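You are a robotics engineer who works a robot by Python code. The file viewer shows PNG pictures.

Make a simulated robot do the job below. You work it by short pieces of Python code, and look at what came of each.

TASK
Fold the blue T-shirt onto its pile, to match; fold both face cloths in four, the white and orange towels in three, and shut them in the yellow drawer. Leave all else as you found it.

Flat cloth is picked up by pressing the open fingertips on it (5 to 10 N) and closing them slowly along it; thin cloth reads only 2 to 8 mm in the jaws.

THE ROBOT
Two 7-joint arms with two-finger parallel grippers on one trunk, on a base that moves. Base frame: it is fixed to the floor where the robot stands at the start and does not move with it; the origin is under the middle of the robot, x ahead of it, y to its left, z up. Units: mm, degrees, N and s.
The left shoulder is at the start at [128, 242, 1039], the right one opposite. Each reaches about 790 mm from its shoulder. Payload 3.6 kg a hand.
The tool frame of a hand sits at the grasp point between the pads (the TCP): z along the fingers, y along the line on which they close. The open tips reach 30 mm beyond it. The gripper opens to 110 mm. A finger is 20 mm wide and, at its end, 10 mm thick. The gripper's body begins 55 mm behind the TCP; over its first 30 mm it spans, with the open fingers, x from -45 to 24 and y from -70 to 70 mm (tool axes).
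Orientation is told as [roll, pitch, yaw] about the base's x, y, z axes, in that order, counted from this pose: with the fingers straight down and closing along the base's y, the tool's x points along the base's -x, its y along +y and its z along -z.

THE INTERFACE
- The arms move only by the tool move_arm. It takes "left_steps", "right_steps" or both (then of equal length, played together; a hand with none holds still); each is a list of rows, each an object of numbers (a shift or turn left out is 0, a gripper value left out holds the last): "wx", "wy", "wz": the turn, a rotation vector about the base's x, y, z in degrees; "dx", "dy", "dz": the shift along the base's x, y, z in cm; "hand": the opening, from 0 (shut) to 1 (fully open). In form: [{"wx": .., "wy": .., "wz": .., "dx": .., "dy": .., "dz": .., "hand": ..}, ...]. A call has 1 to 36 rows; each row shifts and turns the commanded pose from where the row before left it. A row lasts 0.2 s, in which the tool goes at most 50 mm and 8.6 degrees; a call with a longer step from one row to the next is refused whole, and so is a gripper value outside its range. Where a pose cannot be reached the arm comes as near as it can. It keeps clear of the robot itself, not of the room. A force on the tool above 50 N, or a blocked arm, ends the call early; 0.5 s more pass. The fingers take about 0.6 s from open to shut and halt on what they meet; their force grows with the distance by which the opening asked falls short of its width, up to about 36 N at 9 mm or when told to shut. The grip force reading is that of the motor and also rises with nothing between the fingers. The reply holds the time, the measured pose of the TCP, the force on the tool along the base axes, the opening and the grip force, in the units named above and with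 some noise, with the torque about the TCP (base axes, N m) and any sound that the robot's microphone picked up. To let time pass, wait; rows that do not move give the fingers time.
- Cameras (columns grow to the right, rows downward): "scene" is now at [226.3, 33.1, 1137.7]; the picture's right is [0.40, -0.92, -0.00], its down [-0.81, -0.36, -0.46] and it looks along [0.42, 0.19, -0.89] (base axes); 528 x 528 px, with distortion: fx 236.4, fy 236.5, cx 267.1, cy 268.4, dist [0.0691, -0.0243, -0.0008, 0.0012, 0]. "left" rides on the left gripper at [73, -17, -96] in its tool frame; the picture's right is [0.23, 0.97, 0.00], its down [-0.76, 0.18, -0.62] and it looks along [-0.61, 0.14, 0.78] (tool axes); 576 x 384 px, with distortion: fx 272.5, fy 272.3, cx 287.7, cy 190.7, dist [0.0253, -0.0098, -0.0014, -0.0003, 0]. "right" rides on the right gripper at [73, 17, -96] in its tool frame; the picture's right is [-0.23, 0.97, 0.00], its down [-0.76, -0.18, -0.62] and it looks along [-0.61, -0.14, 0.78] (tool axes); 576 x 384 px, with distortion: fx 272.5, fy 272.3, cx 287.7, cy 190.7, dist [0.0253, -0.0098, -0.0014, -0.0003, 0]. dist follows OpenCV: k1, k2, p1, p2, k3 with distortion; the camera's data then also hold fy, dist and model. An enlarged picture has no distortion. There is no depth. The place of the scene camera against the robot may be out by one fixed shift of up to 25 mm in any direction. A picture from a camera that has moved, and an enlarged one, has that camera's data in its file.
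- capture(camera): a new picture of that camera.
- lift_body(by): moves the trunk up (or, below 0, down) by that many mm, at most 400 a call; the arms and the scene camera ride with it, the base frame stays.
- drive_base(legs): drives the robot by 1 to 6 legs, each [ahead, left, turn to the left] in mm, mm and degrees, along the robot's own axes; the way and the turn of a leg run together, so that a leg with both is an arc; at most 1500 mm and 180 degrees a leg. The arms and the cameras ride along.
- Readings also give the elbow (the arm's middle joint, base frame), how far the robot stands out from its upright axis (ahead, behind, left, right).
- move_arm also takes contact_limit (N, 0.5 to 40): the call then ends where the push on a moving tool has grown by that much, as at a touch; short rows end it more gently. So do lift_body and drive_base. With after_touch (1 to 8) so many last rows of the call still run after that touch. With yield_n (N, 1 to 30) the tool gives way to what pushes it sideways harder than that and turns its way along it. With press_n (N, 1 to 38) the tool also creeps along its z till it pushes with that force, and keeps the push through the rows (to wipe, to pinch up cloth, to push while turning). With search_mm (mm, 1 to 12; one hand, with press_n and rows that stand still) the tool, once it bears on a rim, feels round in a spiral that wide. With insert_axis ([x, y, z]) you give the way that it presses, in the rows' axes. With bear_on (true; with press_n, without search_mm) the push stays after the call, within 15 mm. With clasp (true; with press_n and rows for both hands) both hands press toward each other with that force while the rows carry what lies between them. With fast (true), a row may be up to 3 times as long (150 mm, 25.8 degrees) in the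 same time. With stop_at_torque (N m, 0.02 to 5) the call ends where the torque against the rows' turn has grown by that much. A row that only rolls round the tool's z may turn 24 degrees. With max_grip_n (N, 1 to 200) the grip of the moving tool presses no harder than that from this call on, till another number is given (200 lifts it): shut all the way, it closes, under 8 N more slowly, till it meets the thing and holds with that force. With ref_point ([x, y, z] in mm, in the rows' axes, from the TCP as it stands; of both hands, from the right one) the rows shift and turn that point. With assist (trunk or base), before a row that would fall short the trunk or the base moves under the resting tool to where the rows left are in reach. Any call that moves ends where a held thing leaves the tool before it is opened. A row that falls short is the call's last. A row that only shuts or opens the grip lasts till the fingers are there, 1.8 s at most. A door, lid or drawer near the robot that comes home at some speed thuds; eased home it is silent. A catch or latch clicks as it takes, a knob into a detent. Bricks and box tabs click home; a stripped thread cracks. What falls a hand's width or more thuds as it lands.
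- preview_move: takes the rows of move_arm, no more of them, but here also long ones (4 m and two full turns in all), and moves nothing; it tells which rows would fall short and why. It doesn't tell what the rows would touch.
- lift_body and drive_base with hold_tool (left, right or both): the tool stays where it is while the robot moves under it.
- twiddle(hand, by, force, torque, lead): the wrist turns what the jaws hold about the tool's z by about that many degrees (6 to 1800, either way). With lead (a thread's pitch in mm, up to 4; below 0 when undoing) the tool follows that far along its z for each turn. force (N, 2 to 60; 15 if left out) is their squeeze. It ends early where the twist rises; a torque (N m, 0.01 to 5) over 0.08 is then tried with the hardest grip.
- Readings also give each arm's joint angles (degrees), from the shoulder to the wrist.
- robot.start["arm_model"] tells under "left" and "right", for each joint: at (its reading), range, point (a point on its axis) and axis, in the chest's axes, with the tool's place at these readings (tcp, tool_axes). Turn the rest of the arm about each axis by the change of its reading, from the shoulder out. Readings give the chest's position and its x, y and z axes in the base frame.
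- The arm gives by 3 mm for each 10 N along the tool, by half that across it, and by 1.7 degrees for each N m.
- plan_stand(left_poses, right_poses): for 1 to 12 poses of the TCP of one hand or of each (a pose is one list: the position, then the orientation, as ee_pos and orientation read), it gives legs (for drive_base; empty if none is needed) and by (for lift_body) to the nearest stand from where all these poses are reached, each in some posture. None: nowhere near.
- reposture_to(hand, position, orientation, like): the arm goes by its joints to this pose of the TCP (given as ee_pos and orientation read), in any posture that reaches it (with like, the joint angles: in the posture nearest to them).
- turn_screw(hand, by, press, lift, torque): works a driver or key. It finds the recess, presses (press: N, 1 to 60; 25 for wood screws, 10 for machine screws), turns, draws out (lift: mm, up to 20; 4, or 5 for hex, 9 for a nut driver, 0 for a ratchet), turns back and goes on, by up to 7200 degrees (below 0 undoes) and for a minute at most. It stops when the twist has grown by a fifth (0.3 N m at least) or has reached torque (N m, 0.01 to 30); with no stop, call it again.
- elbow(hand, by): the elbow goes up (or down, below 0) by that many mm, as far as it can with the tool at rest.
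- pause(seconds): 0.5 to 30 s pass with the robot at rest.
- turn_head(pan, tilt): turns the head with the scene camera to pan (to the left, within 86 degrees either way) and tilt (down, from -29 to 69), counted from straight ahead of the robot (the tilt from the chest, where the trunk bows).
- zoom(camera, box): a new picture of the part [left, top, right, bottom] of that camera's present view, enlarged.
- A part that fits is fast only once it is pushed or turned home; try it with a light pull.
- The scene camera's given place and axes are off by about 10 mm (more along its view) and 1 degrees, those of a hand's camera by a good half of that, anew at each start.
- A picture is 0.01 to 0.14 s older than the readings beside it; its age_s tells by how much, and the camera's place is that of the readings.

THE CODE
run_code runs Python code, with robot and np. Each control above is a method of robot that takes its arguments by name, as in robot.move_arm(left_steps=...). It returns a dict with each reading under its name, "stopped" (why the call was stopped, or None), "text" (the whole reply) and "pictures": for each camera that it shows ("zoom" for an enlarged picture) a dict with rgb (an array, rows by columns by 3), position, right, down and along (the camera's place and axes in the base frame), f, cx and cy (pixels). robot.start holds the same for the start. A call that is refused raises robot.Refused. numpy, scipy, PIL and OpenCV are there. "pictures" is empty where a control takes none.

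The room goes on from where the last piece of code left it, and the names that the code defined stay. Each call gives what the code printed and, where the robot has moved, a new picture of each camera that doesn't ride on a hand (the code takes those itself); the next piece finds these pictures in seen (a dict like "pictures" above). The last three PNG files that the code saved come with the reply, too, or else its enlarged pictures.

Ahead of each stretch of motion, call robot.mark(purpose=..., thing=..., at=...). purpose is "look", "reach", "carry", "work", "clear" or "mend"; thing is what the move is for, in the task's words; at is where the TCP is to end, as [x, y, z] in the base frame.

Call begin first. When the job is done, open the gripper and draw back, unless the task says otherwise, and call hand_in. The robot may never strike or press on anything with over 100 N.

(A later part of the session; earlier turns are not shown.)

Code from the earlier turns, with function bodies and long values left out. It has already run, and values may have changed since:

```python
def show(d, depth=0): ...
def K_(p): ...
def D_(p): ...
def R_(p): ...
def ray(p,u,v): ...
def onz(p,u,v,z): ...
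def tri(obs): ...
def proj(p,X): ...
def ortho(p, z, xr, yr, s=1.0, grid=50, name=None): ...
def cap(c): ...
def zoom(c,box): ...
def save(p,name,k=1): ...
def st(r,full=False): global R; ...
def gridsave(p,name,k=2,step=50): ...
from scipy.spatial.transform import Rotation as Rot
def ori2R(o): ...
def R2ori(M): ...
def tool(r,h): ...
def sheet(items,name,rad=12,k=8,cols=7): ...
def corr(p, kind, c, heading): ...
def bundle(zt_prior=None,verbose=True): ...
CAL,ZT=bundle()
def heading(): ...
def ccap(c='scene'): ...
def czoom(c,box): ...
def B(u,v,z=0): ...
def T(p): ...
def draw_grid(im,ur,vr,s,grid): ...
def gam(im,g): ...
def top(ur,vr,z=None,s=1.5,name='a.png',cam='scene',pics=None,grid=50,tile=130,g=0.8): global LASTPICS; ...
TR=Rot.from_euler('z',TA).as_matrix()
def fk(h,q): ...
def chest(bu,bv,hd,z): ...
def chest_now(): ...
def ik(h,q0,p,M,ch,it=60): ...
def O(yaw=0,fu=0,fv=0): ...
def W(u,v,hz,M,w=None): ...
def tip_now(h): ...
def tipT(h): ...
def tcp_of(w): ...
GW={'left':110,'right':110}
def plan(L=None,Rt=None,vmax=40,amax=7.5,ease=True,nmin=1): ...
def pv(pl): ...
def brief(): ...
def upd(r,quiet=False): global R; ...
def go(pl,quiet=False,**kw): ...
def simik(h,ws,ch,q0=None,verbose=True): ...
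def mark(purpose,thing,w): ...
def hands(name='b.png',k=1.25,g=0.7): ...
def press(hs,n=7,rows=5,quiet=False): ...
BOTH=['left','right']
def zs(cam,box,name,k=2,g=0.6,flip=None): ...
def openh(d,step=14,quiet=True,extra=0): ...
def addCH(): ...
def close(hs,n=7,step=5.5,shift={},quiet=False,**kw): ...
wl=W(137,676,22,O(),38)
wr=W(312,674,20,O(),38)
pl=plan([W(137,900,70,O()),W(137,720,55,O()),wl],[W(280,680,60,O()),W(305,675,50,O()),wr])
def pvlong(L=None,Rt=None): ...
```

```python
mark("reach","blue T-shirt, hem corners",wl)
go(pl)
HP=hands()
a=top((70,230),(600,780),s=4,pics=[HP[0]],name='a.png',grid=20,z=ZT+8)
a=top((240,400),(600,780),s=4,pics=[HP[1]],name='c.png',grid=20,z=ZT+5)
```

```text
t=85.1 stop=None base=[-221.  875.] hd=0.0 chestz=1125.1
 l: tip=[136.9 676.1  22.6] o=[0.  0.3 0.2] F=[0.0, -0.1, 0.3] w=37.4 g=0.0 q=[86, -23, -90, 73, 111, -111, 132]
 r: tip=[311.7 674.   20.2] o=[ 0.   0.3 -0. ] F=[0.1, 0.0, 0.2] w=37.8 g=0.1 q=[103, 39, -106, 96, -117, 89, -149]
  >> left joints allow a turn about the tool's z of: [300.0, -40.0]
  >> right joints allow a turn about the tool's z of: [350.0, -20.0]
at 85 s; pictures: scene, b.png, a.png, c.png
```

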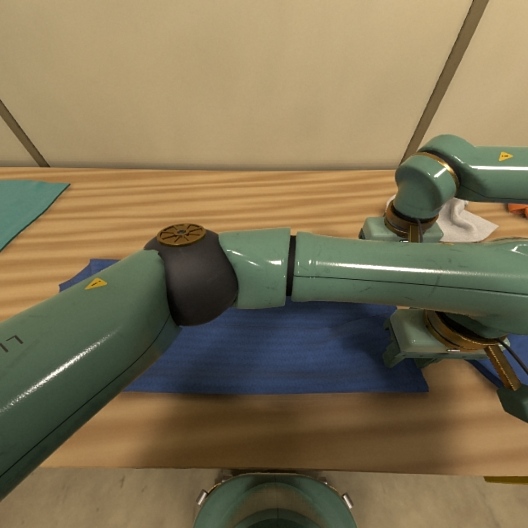

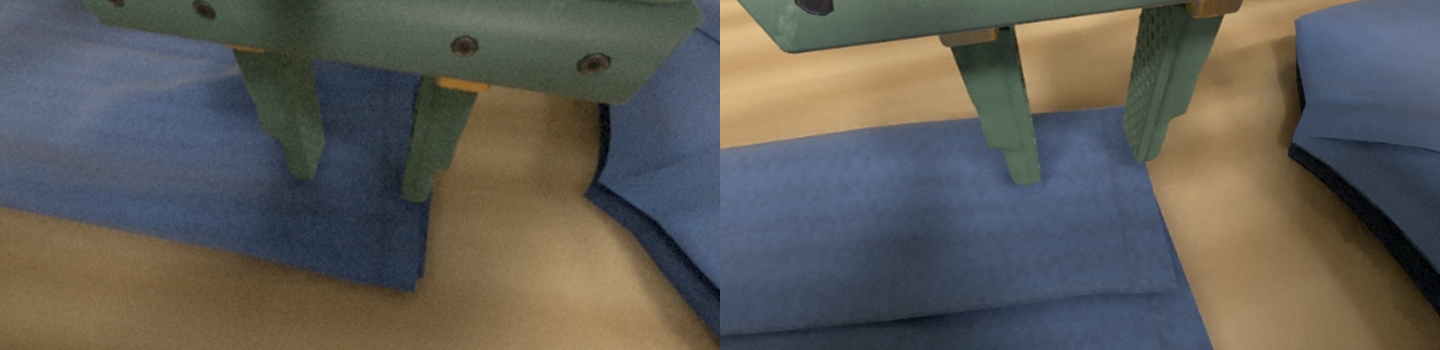

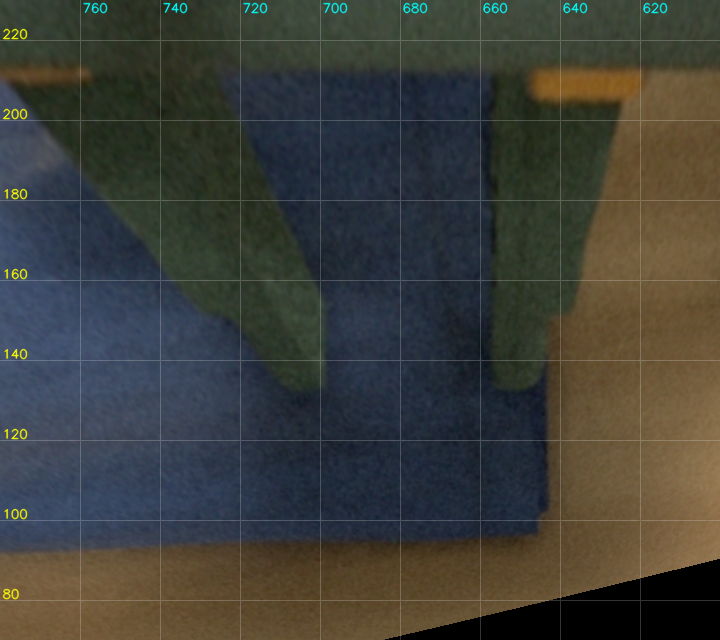

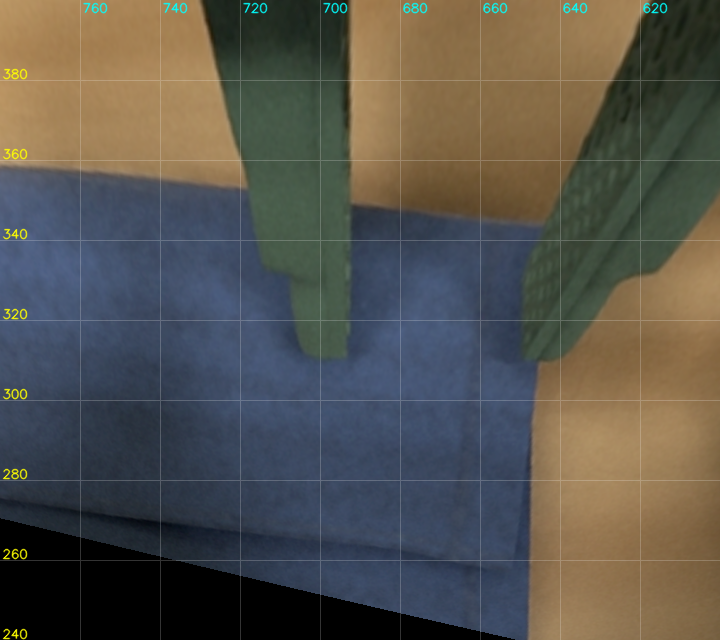

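```python
go(plan([W(135,677,12,O())],[W(312,676,8,O())]),quiet=True)
press(BOTH,n=8)
close(BOTH,n=8,shift={'right':(0,15),'left':(0,15)})
HP=hands()
```

```text
t=87.0 stop=None base=[-221.  875.] hd=0.0 chestz=1125.2
 l: tip=[134.5 676.8   6.4] o=[-0.1 -0.3 -0.3] F=[1.1, 0.2, 6.9] w=37.4 g=0.1 q=[84, -23, -92, 73, 108, -110, 131]
 r: tip=[312.3 676.2   2.7] o=[ 0.  -0.3 -0.1] F=[-0.6, -1.1, 7.6] w=37.8 g=0.9 q=[101, 38, -106, 95, -118, 87, -148]
  >> left joints allow a turn about the tool's z of: [300.0, -40.0]
  >> right joints allow a turn about the tool's z of: [340.0, -30.0]
t=88.8 stop=None base=[-221.  875.] hd=0.0 chestz=1125.1
 l: tip=[134.4 690.4   5.9] o=[-0.1 -0.3 -0.4] F=[-0.5, -2.5, 8.4] w=2.4 g=35.9 q=[84, -20, -92, 77, 108, -109, 133]
 r: tip=[312.5 689.5   2.9] o=[-0.3 -0.5 -0.2] F=[0.2, -2.3, 7.6] w=3.8 g=35.7 q=[101, 36, -106, 95, -118, 87, -146]
  >> left joints allow a turn about the tool's z of: [310.0, -50.0]
  >> right joints allow a turn about the tool's z of: [340.0, -30.0]
at 89 s; pictures: scene, b.png
```

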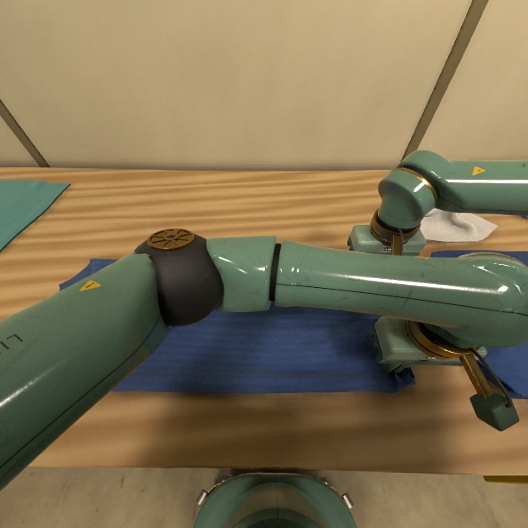

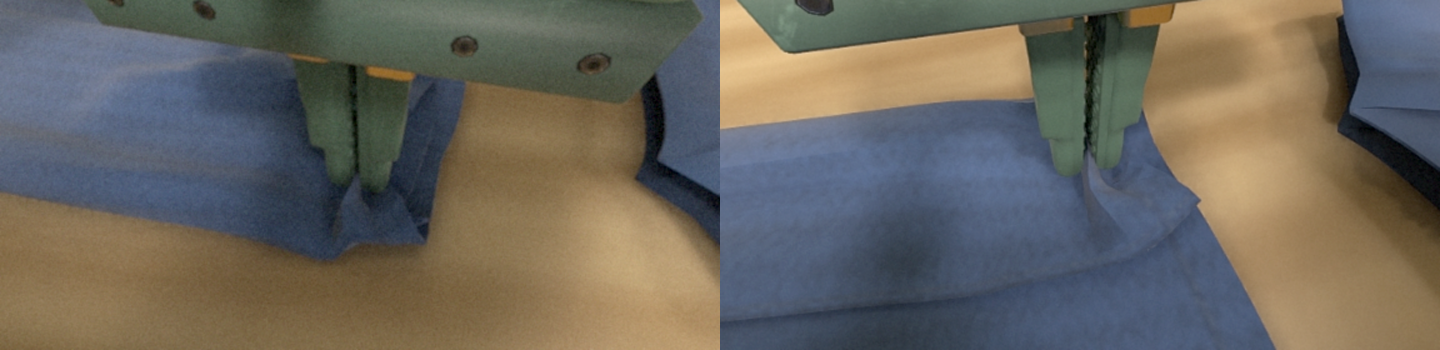

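```python
zs('left',[170,50,380,190],'a.png'); zs('right',[150,50,400,217],'c.png');
```

```text
at 89 s; pictures: a.png, c.png
```

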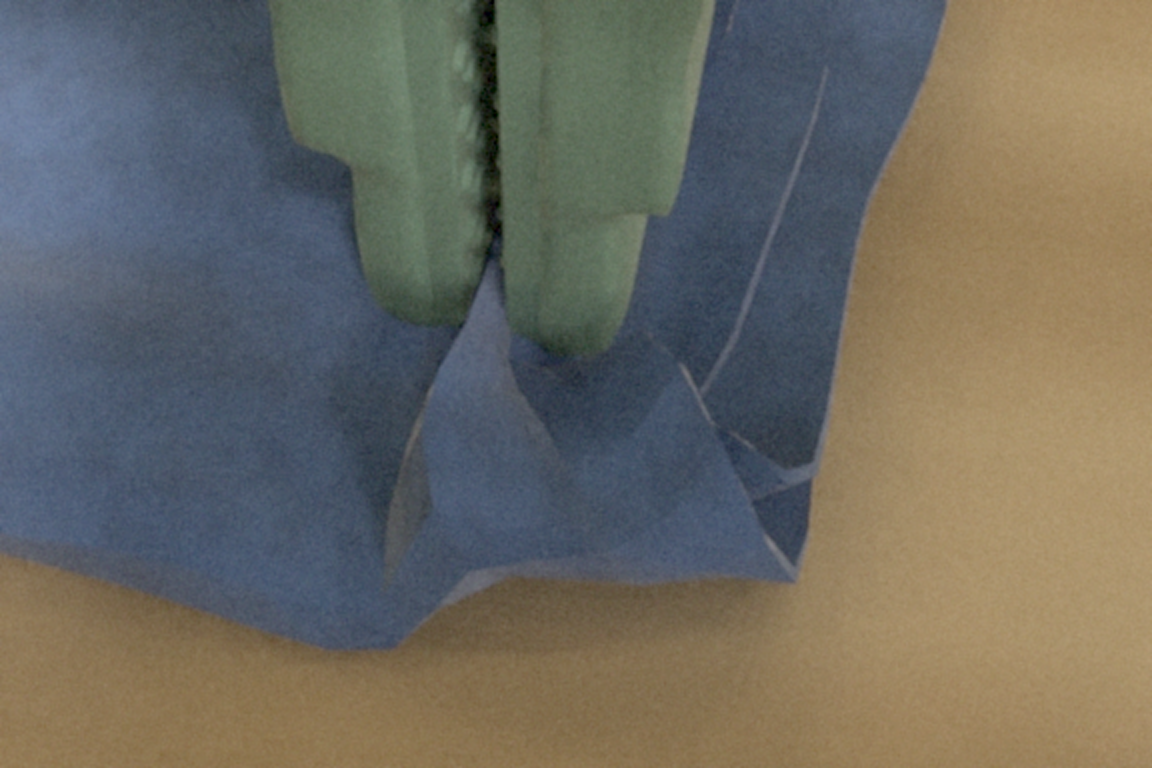

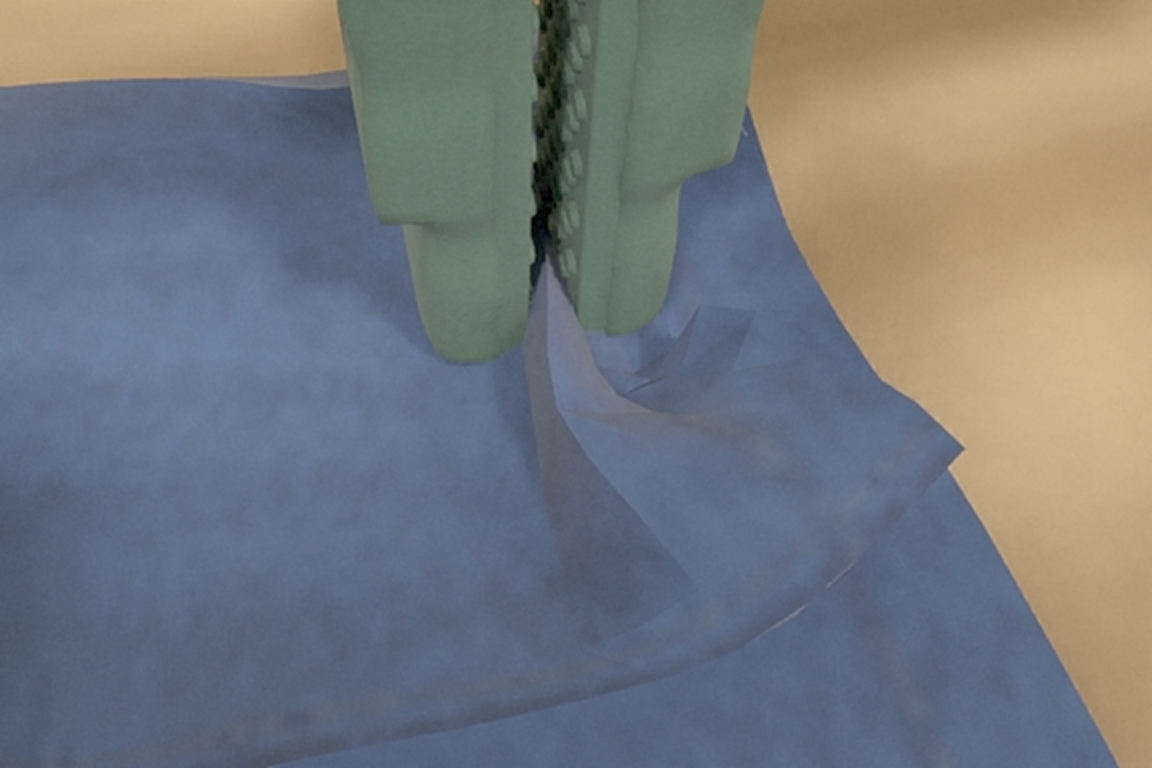

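```python
def unpinch(d,n=2.5,shift={},step=6,quiet=True):
    N=int(np.ceil(max(d.values())/step)); a={}
    for h,w in d.items():
        s=TR@np.r_[shift.get(h,(0,0)),0]/10/N; g0=R[h+'_gripper_width']
        a[h+'_steps']=[{'hand':float((g0+(w-g0)*(i+1)/N)/110),'dx':float(s[0]),'dy':float(s[1])} for i in range(N)]; GW[h]=w
    return upd(robot.move_arm(**a,**({'press_n':n} if n else {})),quiet)
wl=W(109,672,26,O(-90),42); wr=W(331,670,24,O(-90),42)
mark("mend","blue T-shirt, hem corners at the side folds",wl)
unpinch({'left':38,'right':38},shift={'left':(0,-14),'right':(0,-14)},quiet=False)
pl=plan([W(132,678,32,O(-10)),wl],[W(314,676,30,O(-10)),wr]); pv(pl)
```

```text
t=90.6 stop=None base=[-221.  875.] hd=0.0 chestz=1125.1
 l: tip=[135.  677.9   6.9] o=[ 0.  -0.1 -0.1] F=[0.0, 0.8, 2.2] w=37.8 g=0.0 q=[84, -23, -92, 73, 108, -109, 132]
 r: tip=[312.2 677.8   3.1] o=[ 0.1 -0.2  0.3] F=[-0.2, 0.9, 2.8] w=37.8 g=0.2 q=[101, 38, -106, 95, -118, 87, -148]
  >> left joints allow a turn about the tool's z of: [300.0, -40.0]
  >> right joints allow a turn about the tool's z of: [340.0, -30.0]
rows 14 left hand would fall short: row 11, 13 (row 11: joint 2 at its end (1 is at the shoulder); short by 2.0 mm and 4.0 degrees; no clear posture reaches the last pose from here; it does with the base -71.0 mm ahead and -71.0 to the left; it does with the tool turned by [-9.0, -12.0, 0.0] degrees about the base axes; with assist the robot looks for a place from which the rows are in reach)
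at 91 s; pictures: scene
```

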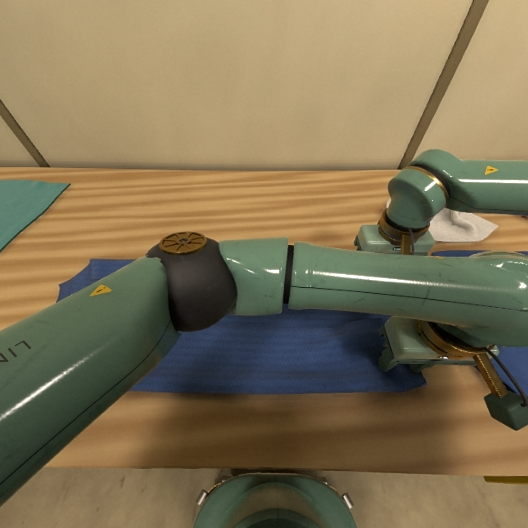

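```python
go(plan([W(135,680,30,O(-8)),W(122,722,40,O(-90),42)],[W(313,678,28,O(-8)),W(328,722,38,O(-90),42)]),quiet=True)
upd(robot.drive_base(legs=[[0,-55,0]]))
wl=W(110,672,28,O(-90),42); wr=W(330,670,26,O(-90),42)
pl=plan([wl],[wr]); pv(pl); go(pl)
HP=hands()
a=top((40,200),(590,770),s=4,pics=[HP[0]],name='a.png',grid=20,z=ZT+10)
a=top((250,410),(590,770),s=4,pics=[HP[1]],name='c.png',grid=20,z=ZT+5)
```

```text
t=95.4 stop=None base=[-218.  820.] hd=0.2 chestz=1125.3
 l: tip=[122.9 668.3  39.3] o=[ -0.1  -0.1 -89.8] F=[-0.1, -0.1, 0.1] w=41.6 g=0.0 q=[80, -15, -83, 89, 113, -126, 56]
 r: tip=[328.5 668.2  36.5] o=[  0.    0.1 -90.2] F=[0.2, -0.1, -0.1] w=42.0 g=0.0 q=[98, 32, -95, 90, -124, 99, -61]
rows 1 every row is in reach
t=96.0 stop=None base=[-218.  821.] hd=0.2 chestz=1125.2
 l: tip=[109.6 673.3  28.5] o=[  0.   -0.1 -89.8] F=[0.3, -0.1, 0.1] w=41.6 g=0.0 q=[79, -14, -85, 92, 112, -126, 57]
 r: tip=[329.6 670.9  26. ] o=[ -0.1   0.1 -90.2] F=[-0.2, 0.2, 0.0] w=42.0 g=0.1 q=[96, 31, -95, 89, -125, 98, -61]
  >> left joints allow a turn about the tool's z of: [240.0, -140.0]
  >> right joints allow a turn about the tool's z of: [250.0, -110.0]
at 96 s; pictures: scene, b.png, a.png, c.png
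```

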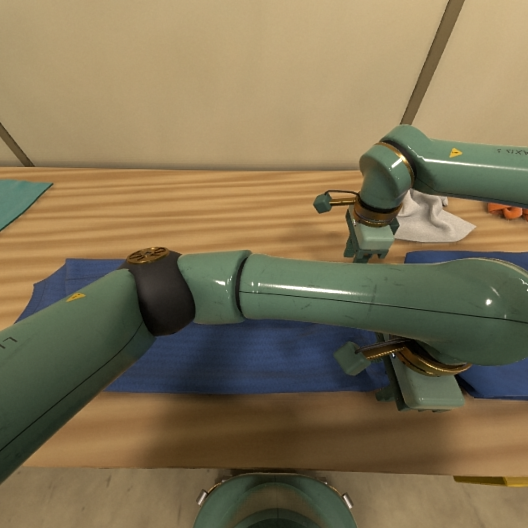

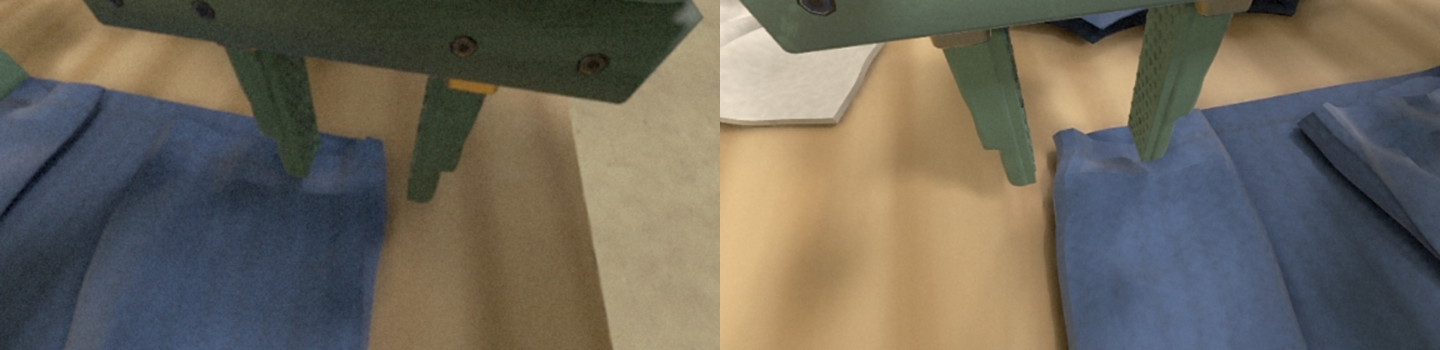

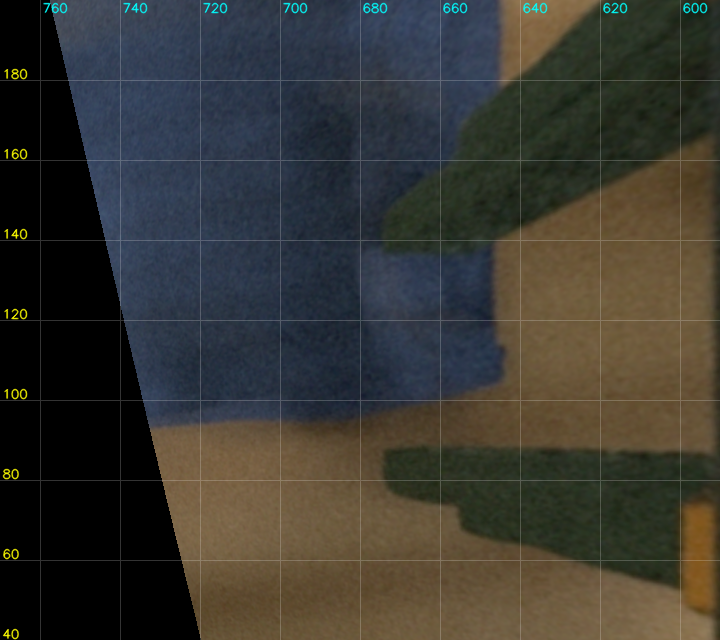

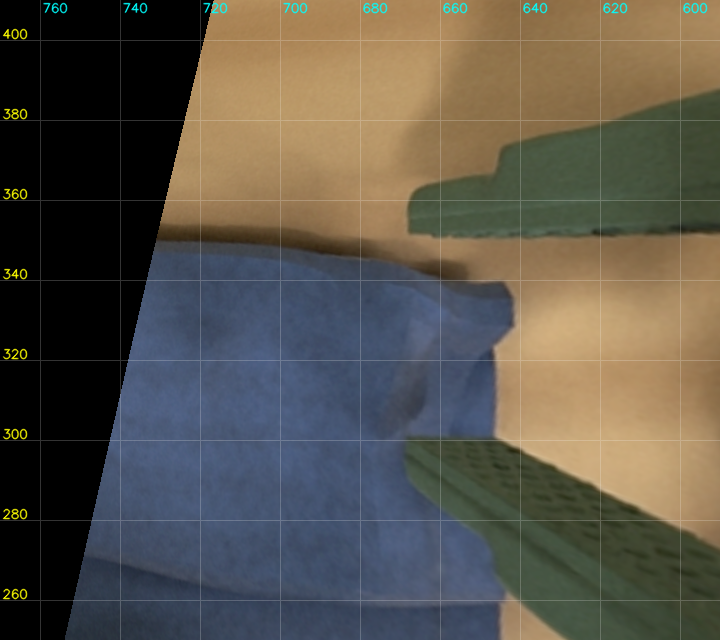

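```python
go(plan([W(113,670,13,O(-90))],[W(330,669,9,O(-90))]),quiet=True)
press(BOTH,n=7)
close(BOTH,n=7,shift={'right':(-12,0),'left':(12,0)})
zs('left',[170,50,380,190],'a.png'); zs('right',[150,50,400,217],'c.png');
```

```text
t=98.0 stop=None base=[-218.  821.] hd=0.2 chestz=1125.6
 l: tip=[112.9 669.3   5.4] o=[  0.1  -0.2 -89.8] F=[-0.7, 1.4, 6.5] w=41.6 g=0.0 q=[75, -15, -86, 89, 106, -124, 54]
 r: tip=[330.1 668.4   2.8] o=[ -0.2   0.1 -89.7] F=[-0.4, -1.0, 7.2] w=42.0 g=0.1 q=[94, 31, -96, 88, -125, 96, -61]
  >> left joints allow a turn about the tool's z of: [240.0, -140.0]
  >> right joints allow a turn about the tool's z of: [250.0, -120.0]
t=99.9 stop=None base=[-218.  821.] hd=0.2 chestz=1125.4
 l: tip=[123.7 669.4   5.9] o=[  0.1  -0.2 -90.3] F=[-1.6, -0.3, 6.5] w=3.8 g=36.1 q=[76, -14, -85, 88, 106, -124, 51]
 r: tip=[319.2 668.9   3.1] o=[  0.2   0.1 -89.6] F=[1.7, 0.2, 6.7] w=6.6 g=4.8 q=[94, 32, -96, 91, -126, 96, -59]
  >> left joints allow a turn about the tool's z of: [230.0, -130.0]
  >> right joints allow a turn about the tool's z of: [250.0, -120.0]
t=100.2 stop=None base=[-218.  821.] hd=0.2 chestz=1125.4
 l: tip=[123.7 669.5   5.9] o=[  0.1  -0.2 -90.3] F=[-1.5, -0.4, 6.6] w=3.8 g=35.7 q=[76, -14, -85, 88, 106, -123, 51]
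 r: tip=[319.2 668.9   3.1] o=[  0.2   0.1 -89.6] F=[1.9, 0.2, 6.7] w=6.6 g=5.2 q=[94, 32, -96, 91, -126, 96, -59]
  >> left joints allow a turn about the tool's z of: [230.0, -130.0]
  >> right joints allow a turn about the tool's z of: [250.0, -120.0]
at 100 s; pictures: scene, a.png, c.png
```

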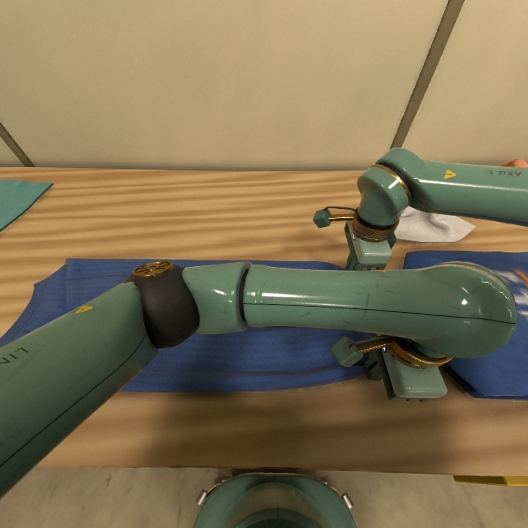

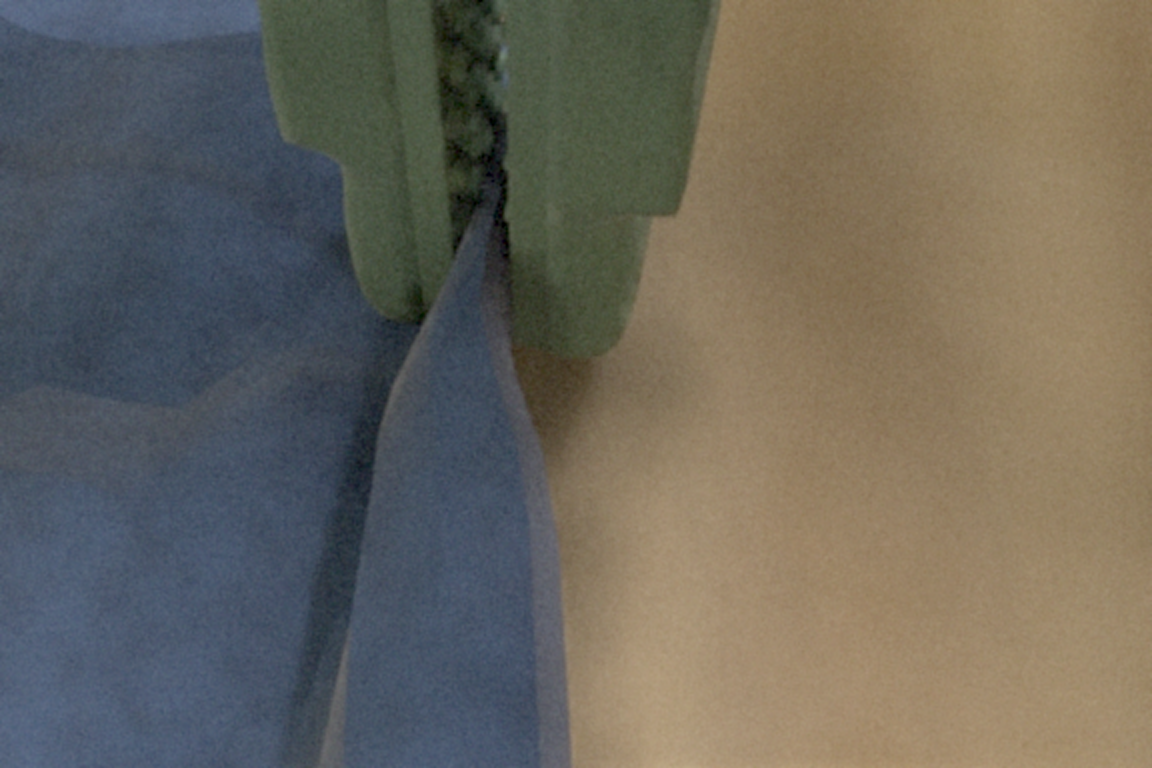

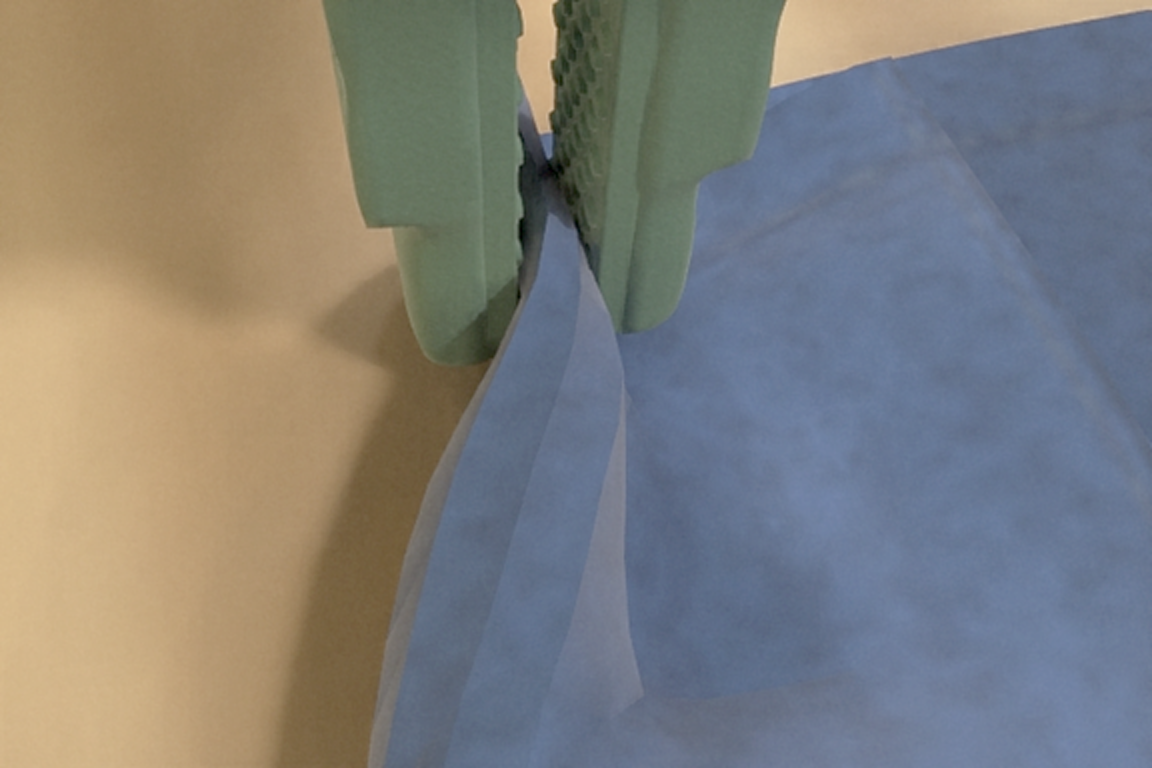

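```python
upd(robot.move_arm(left_steps=[{'dz':0.3,'hand':0.0},{'hand':0.0},{'hand':0.0}],right_steps=[{'dz':0.3,'hand':0.0},{'hand':0.0},{'hand':0.0}]))
```

```text
t=100.9 stop=None base=[-218.  821.] hd=0.2 chestz=1125.1
 l: tip=[124.4 669.5   6.7] o=[  0.1  -0.1 -90.2] F=[-0.5, 0.2, 2.1] w=3.8 g=36.0 q=[76, -14, -85, 88, 107, -124, 51]
 r: tip=[317.7 668.8   3.7] o=[  0.    0.  -89.6] F=[0.3, 0.5, 2.5] w=6.3 g=3.9 q=[94, 32, -96, 92, -126, 96, -59]
  >> left joints allow a turn about the tool's z of: [230.0, -130.0]
  >> right joints allow a turn about the tool's z of: [250.0, -120.0]
at 101 s; pictures: scene
```

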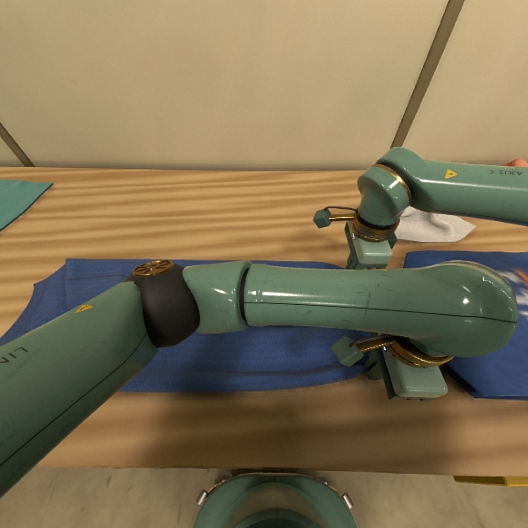

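```python
upd(robot.move_arm(right_steps=[{'hand':0.0},{'hand':0.0},{'hand':0.0}],max_grip_n=34))
```

```text
t=101.6 stop=None base=[-218.  821.] hd=0.2 chestz=1125.2
 l: tip=[124.5 669.6   6.7] o=[  0.1   0.  -90.2] F=[-0.6, 0.2, 2.2] w=3.8 g=36.1 q=[76, -14, -85, 88, 107, -124, 51]
 r: tip=[317.7 668.8   3.6] o=[  0.    0.  -89.6] F=[0.4, 0.4, 2.7] w=6.3 g=3.3 q=[94, 32, -96, 92, -126, 96, -59]
  >> right joints allow a turn about the tool's z of: [250.0, -120.0]
at 102 s; pictures: scene
```

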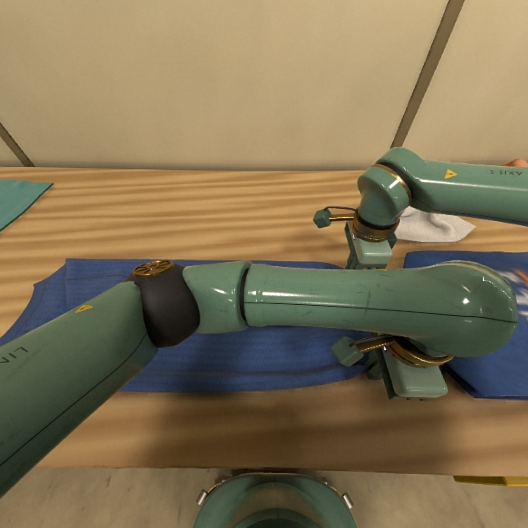

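```python
upd(robot.move_arm(right_steps=[{'hand':0.09},{'hand':0.0},{'hand':0.0}],max_grip_n=200))
zs('right',[150,50,400,217],'c.png');
```

```text
t=103.0 stop=None base=[-218.  821.] hd=0.2 chestz=1125.2
 l: tip=[124.5 669.6   6.7] o=[  0.2   0.  -90.2] F=[-0.4, 0.2, 2.3] w=3.8 g=35.8 q=[76, -14, -85, 88, 106, -124, 51]
 r: tip=[317.8 668.7   3.4] o=[ -0.1  -0.3 -89.7] F=[-0.7, 0.2, 3.8] w=3.8 g=36.2 q=[94, 32, -96, 91, -126, 96, -59]
  >> right joints allow a turn about the tool's z of: [250.0, -120.0]
at 103 s; pictures: scene, c.png
```

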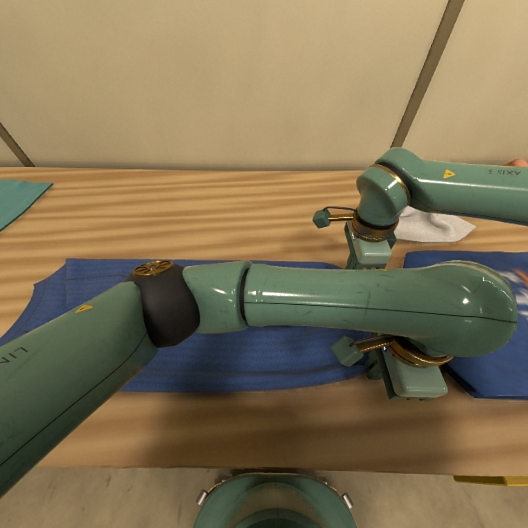

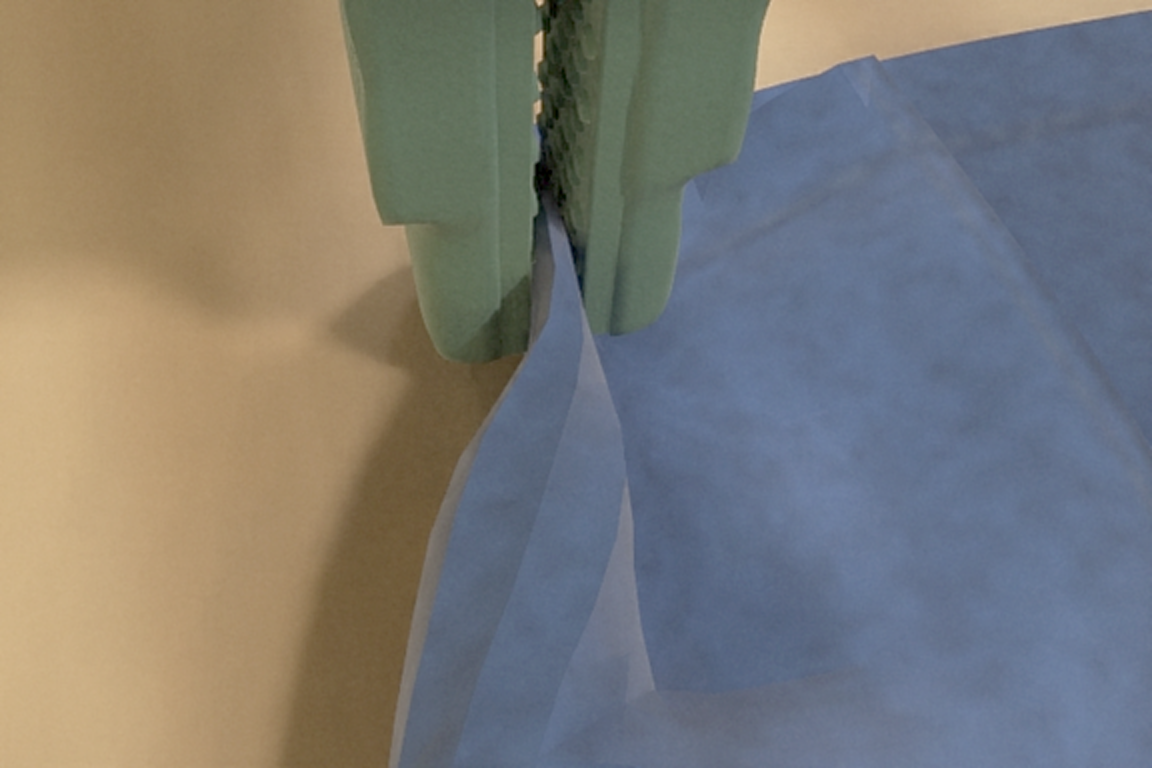

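```python
mark("work","blue T-shirt: fold the hem up to the collar",W(338,1262,30,O(-90,0,-30)))
pl=plan([W(113,700,50,O(-90)),W(110,790,135,O(-90)),W(110,890,205,O(-90))],[W(332,700,46,O(-90)),W(338,790,131,O(-90)),W(339,890,201,O(-90))],vmax=35); pv(pl)
go(pl)
HP=hands()
```

```text
rows 10 every row is in reach
t=105.5 stop=None base=[-218.  821.] hd=0.2 chestz=1126.0
 l: tip=[110.5 889.9 204.1] o=[ -0.2   0.  -89.8] F=[2.4, 0.0, -0.2] w=3.8 g=35.2 q=[108, 24, -73, 130, 152, -127, 63]
 r: tip=[339.  890.  199.9] o=[  0.1   0.  -90. ] F=[-2.0, -0.7, -0.4] w=3.8 g=36.1 q=[116, -8, -93, 52, -115, 116, -68]
  >> left joints allow a turn about the tool's z of: [250.0, -180.0]
  >> right joints allow a turn about the tool's z of: [250.0, -100.0]
at 106 s; pictures: scene, b.png
```

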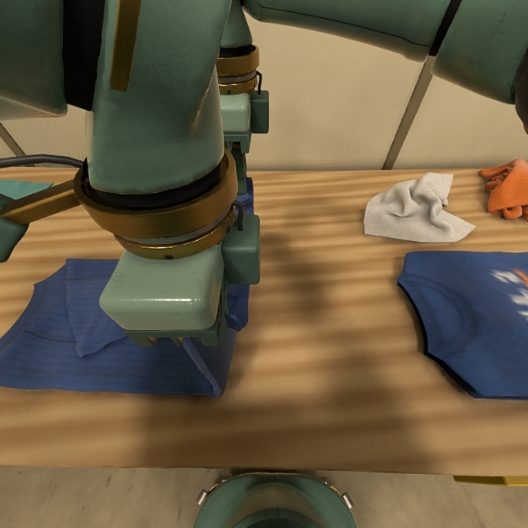

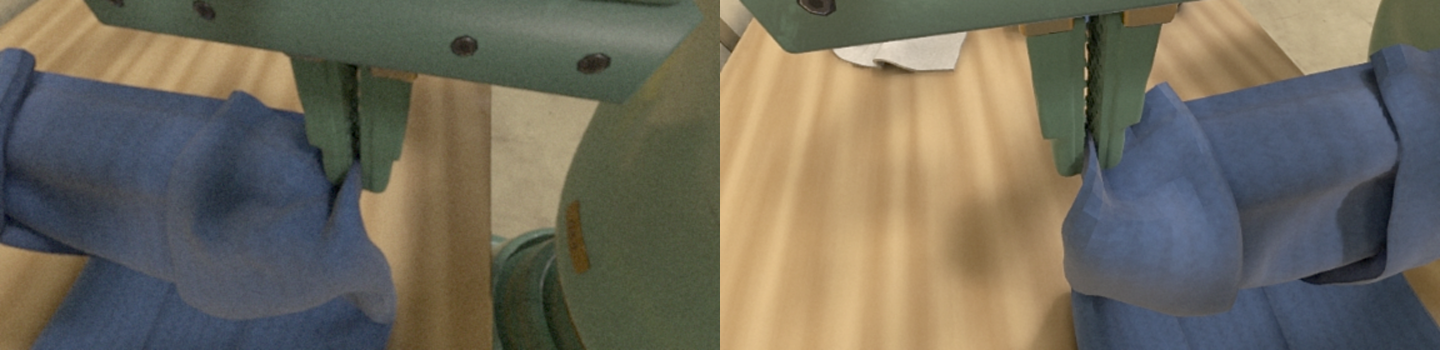

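```python
go(plan([W(113,900,200,O(-90))],[W(336,900,196,O(-90))]),quiet=True)
upd(robot.drive_base(legs=[[0,190,0]]))
HP=hands()
pvlong([W(113,tipT('left')[1]-240,200,O(-90))],[W(336,tipT('right')[1]-240,196,O(-90))])
```

```text
t=108.8 stop=None base=[-220. 1004.] hd=0.5 chestz=1126.0
 l: tip=[ 112.2 1084.2  199.9] o=[ -0.2   0.1 -89.7] F=[1.4, -0.1, -0.2] w=3.8 g=36.0 q=[107, 26, -73, 130, 151, -127, 61]
 r: tip=[ 335.  1084.2  196.6] o=[  0.1   0.2 -89.8] F=[-1.5, -0.6, -0.2] w=3.8 g=35.8 q=[115, -10, -93, 50, -115, 115, -67]
every row is in reach
at 109 s; pictures: scene, b.png
```

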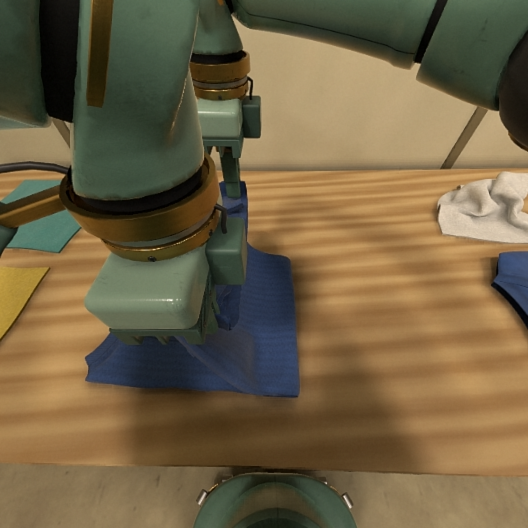

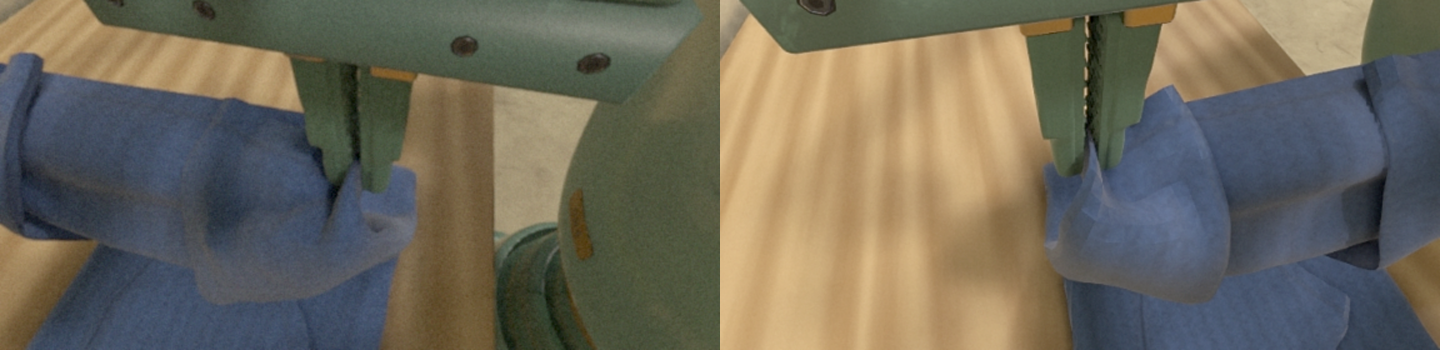

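```python
print(T(onz(ccap(),298,395,ZT+8)),T(onz(ccap(),290,259,ZT+8)))
upd(robot.drive_base(legs=[[2,238,-0.5]],hold_tool='both'))
wl=W(116,1228,48,O(-90,0,-24)); wr=W(336,1228,44,O(-90,0,-24))
pl=plan([W(115,1160,132,O(-90,0,-14)),wl],[W(335,1160,128,O(-90,0,-14)),wr],vmax=30); pv(pl)
go(pl)
HP=hands()
top((20,450),(900,1420),s=2,name='c.png',z=ZT+10);
```

```text
[ 85.83979229 979.74784862 808.75496186] [362.54709316 979.54212004 808.75496186]
t=114.9 stop=None base=[-219. 1234.] hd=-0.2 chestz=1126.0
 l: tip=[ 111.6 1080.1  199.6] o=[ -0.2   0.2 -89.8] F=[1.2, 0.1, 0.2] w=3.8 g=36.3 q=[109, -17, -78, 88, 141, -126, 61]
 r: tip=[ 334.8 1079.3  196.5] o=[  0.1   0.2 -90. ] F=[-1.0, -0.2, -0.2] w=3.8 g=35.4 q=[117, 31, -95, 87, -115, 114, -72]
rows 9 every row is in reach
t=117.2 stop=None base=[-219. 1234.] hd=-0.2 chestz=1126.4
 l: tip=[ 115.8 1228.4   48. ] o=[  0.  -23.8 -90. ] F=[0.9, -0.3, 0.5] w=3.8 g=36.0 q=[63, 25, -69, 132, 97, -110, 40]
 r: tip=[ 335.3 1227.9   44.5] o=[  0.1 -23.8 -90. ] F=[-0.8, 0.2, 0.4] w=3.8 g=35.8 q=[104, -12, -112, 52, -124, 116, -66]
  >> left joints allow a turn about the tool's z of: [230.0, -130.0]
  >> right joints allow a turn about the tool's z of: [250.0, -110.0]
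at 117 s; pictures: scene, b.png, c.png
```

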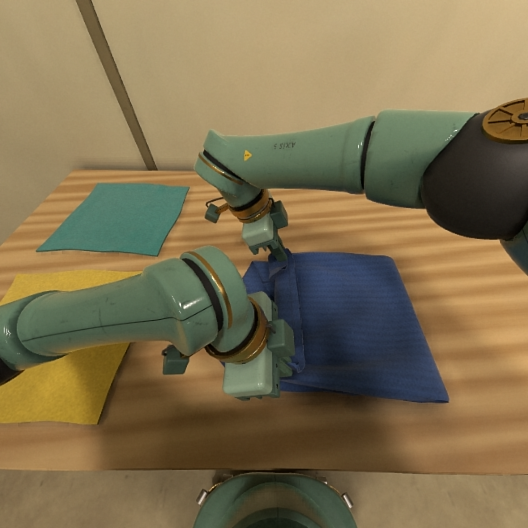

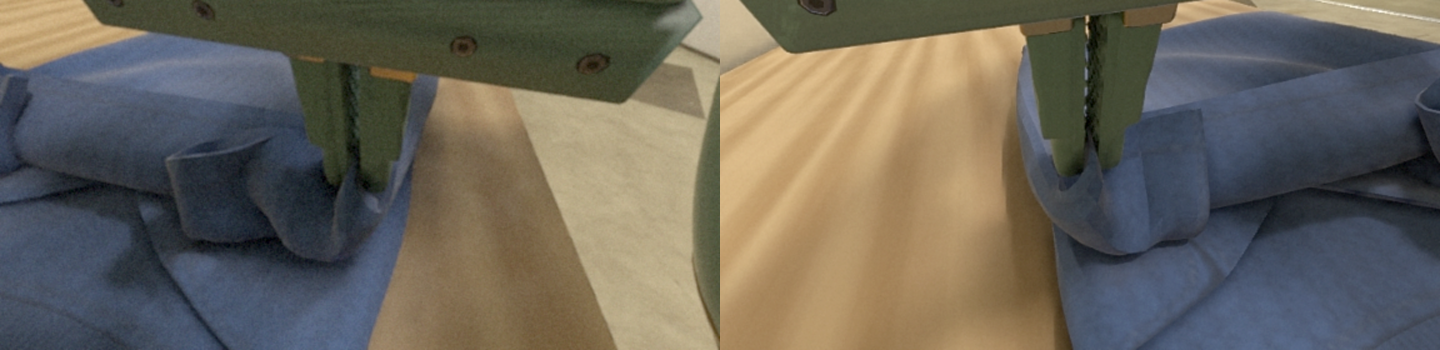

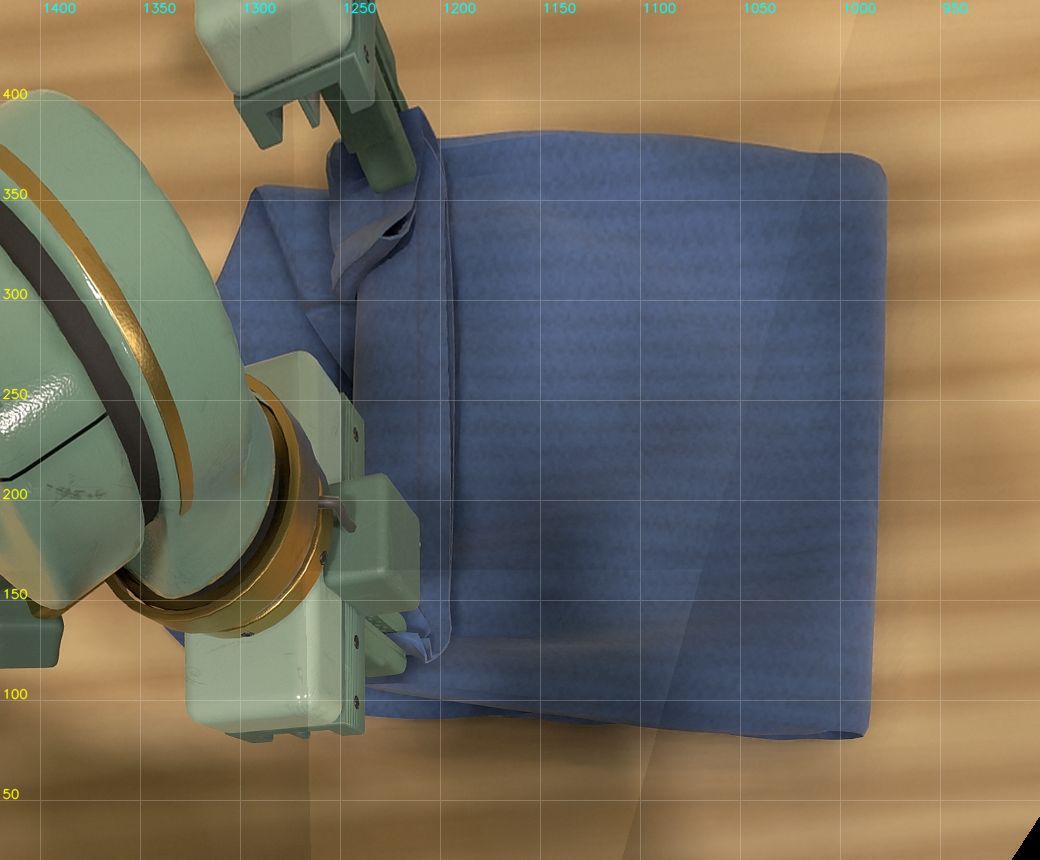

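```python
pl=plan([W(116,1252,36,O(-90,0,-24))],[W(336,1250,33,O(-90,0,-24))],vmax=15); pv(pl); go(pl,quiet=True)
wl=W(135,1160,75,O(-90),60); wr=W(312,1160,75,O(-90),60)
mark("clear","blue T-shirt",wl)
openh({'left':32,'right':32})
pl=plan([W(116,1268,78,O(-90,0,-14)),W(125,1220,95,O(-90,0,-5)),wl],[W(336,1266,75,O(-90,0,-14)),W(326,1220,92,O(-90,0,-5)),wr]); pv(pl)
go(pl)
HP=hands()
top((20,450),(900,1420),s=2,name='c.png',z=ZT+15);
```

```text
rows 2 every row is in reach
rows 6 every row is in reach
t=126.2 stop=None base=[-219. 1234.] hd=-0.2 chestz=1126.0
 l: tip=[ 134.7 1160.4   74.6] o=[  0.    0.1 -90. ] F=[-0.1, -0.1, 0.4] w=59.8 g=0.0 q=[89, -1, -84, 105, 122, -124, 58]
 r: tip=[ 311.5 1159.4   75.4] o=[  0.1   0.4 -90. ] F=[-0.1, 0.0, -0.3] w=60.2 g=0.0 q=[102, 22, -94, 90, -122, 103, -54]
  >> left joints allow a turn about the tool's z of: [250.0, -170.0]
  >> right joints allow a turn about the tool's z of: [250.0, -120.0]
at 126 s; pictures: scene, b.png, c.png
```

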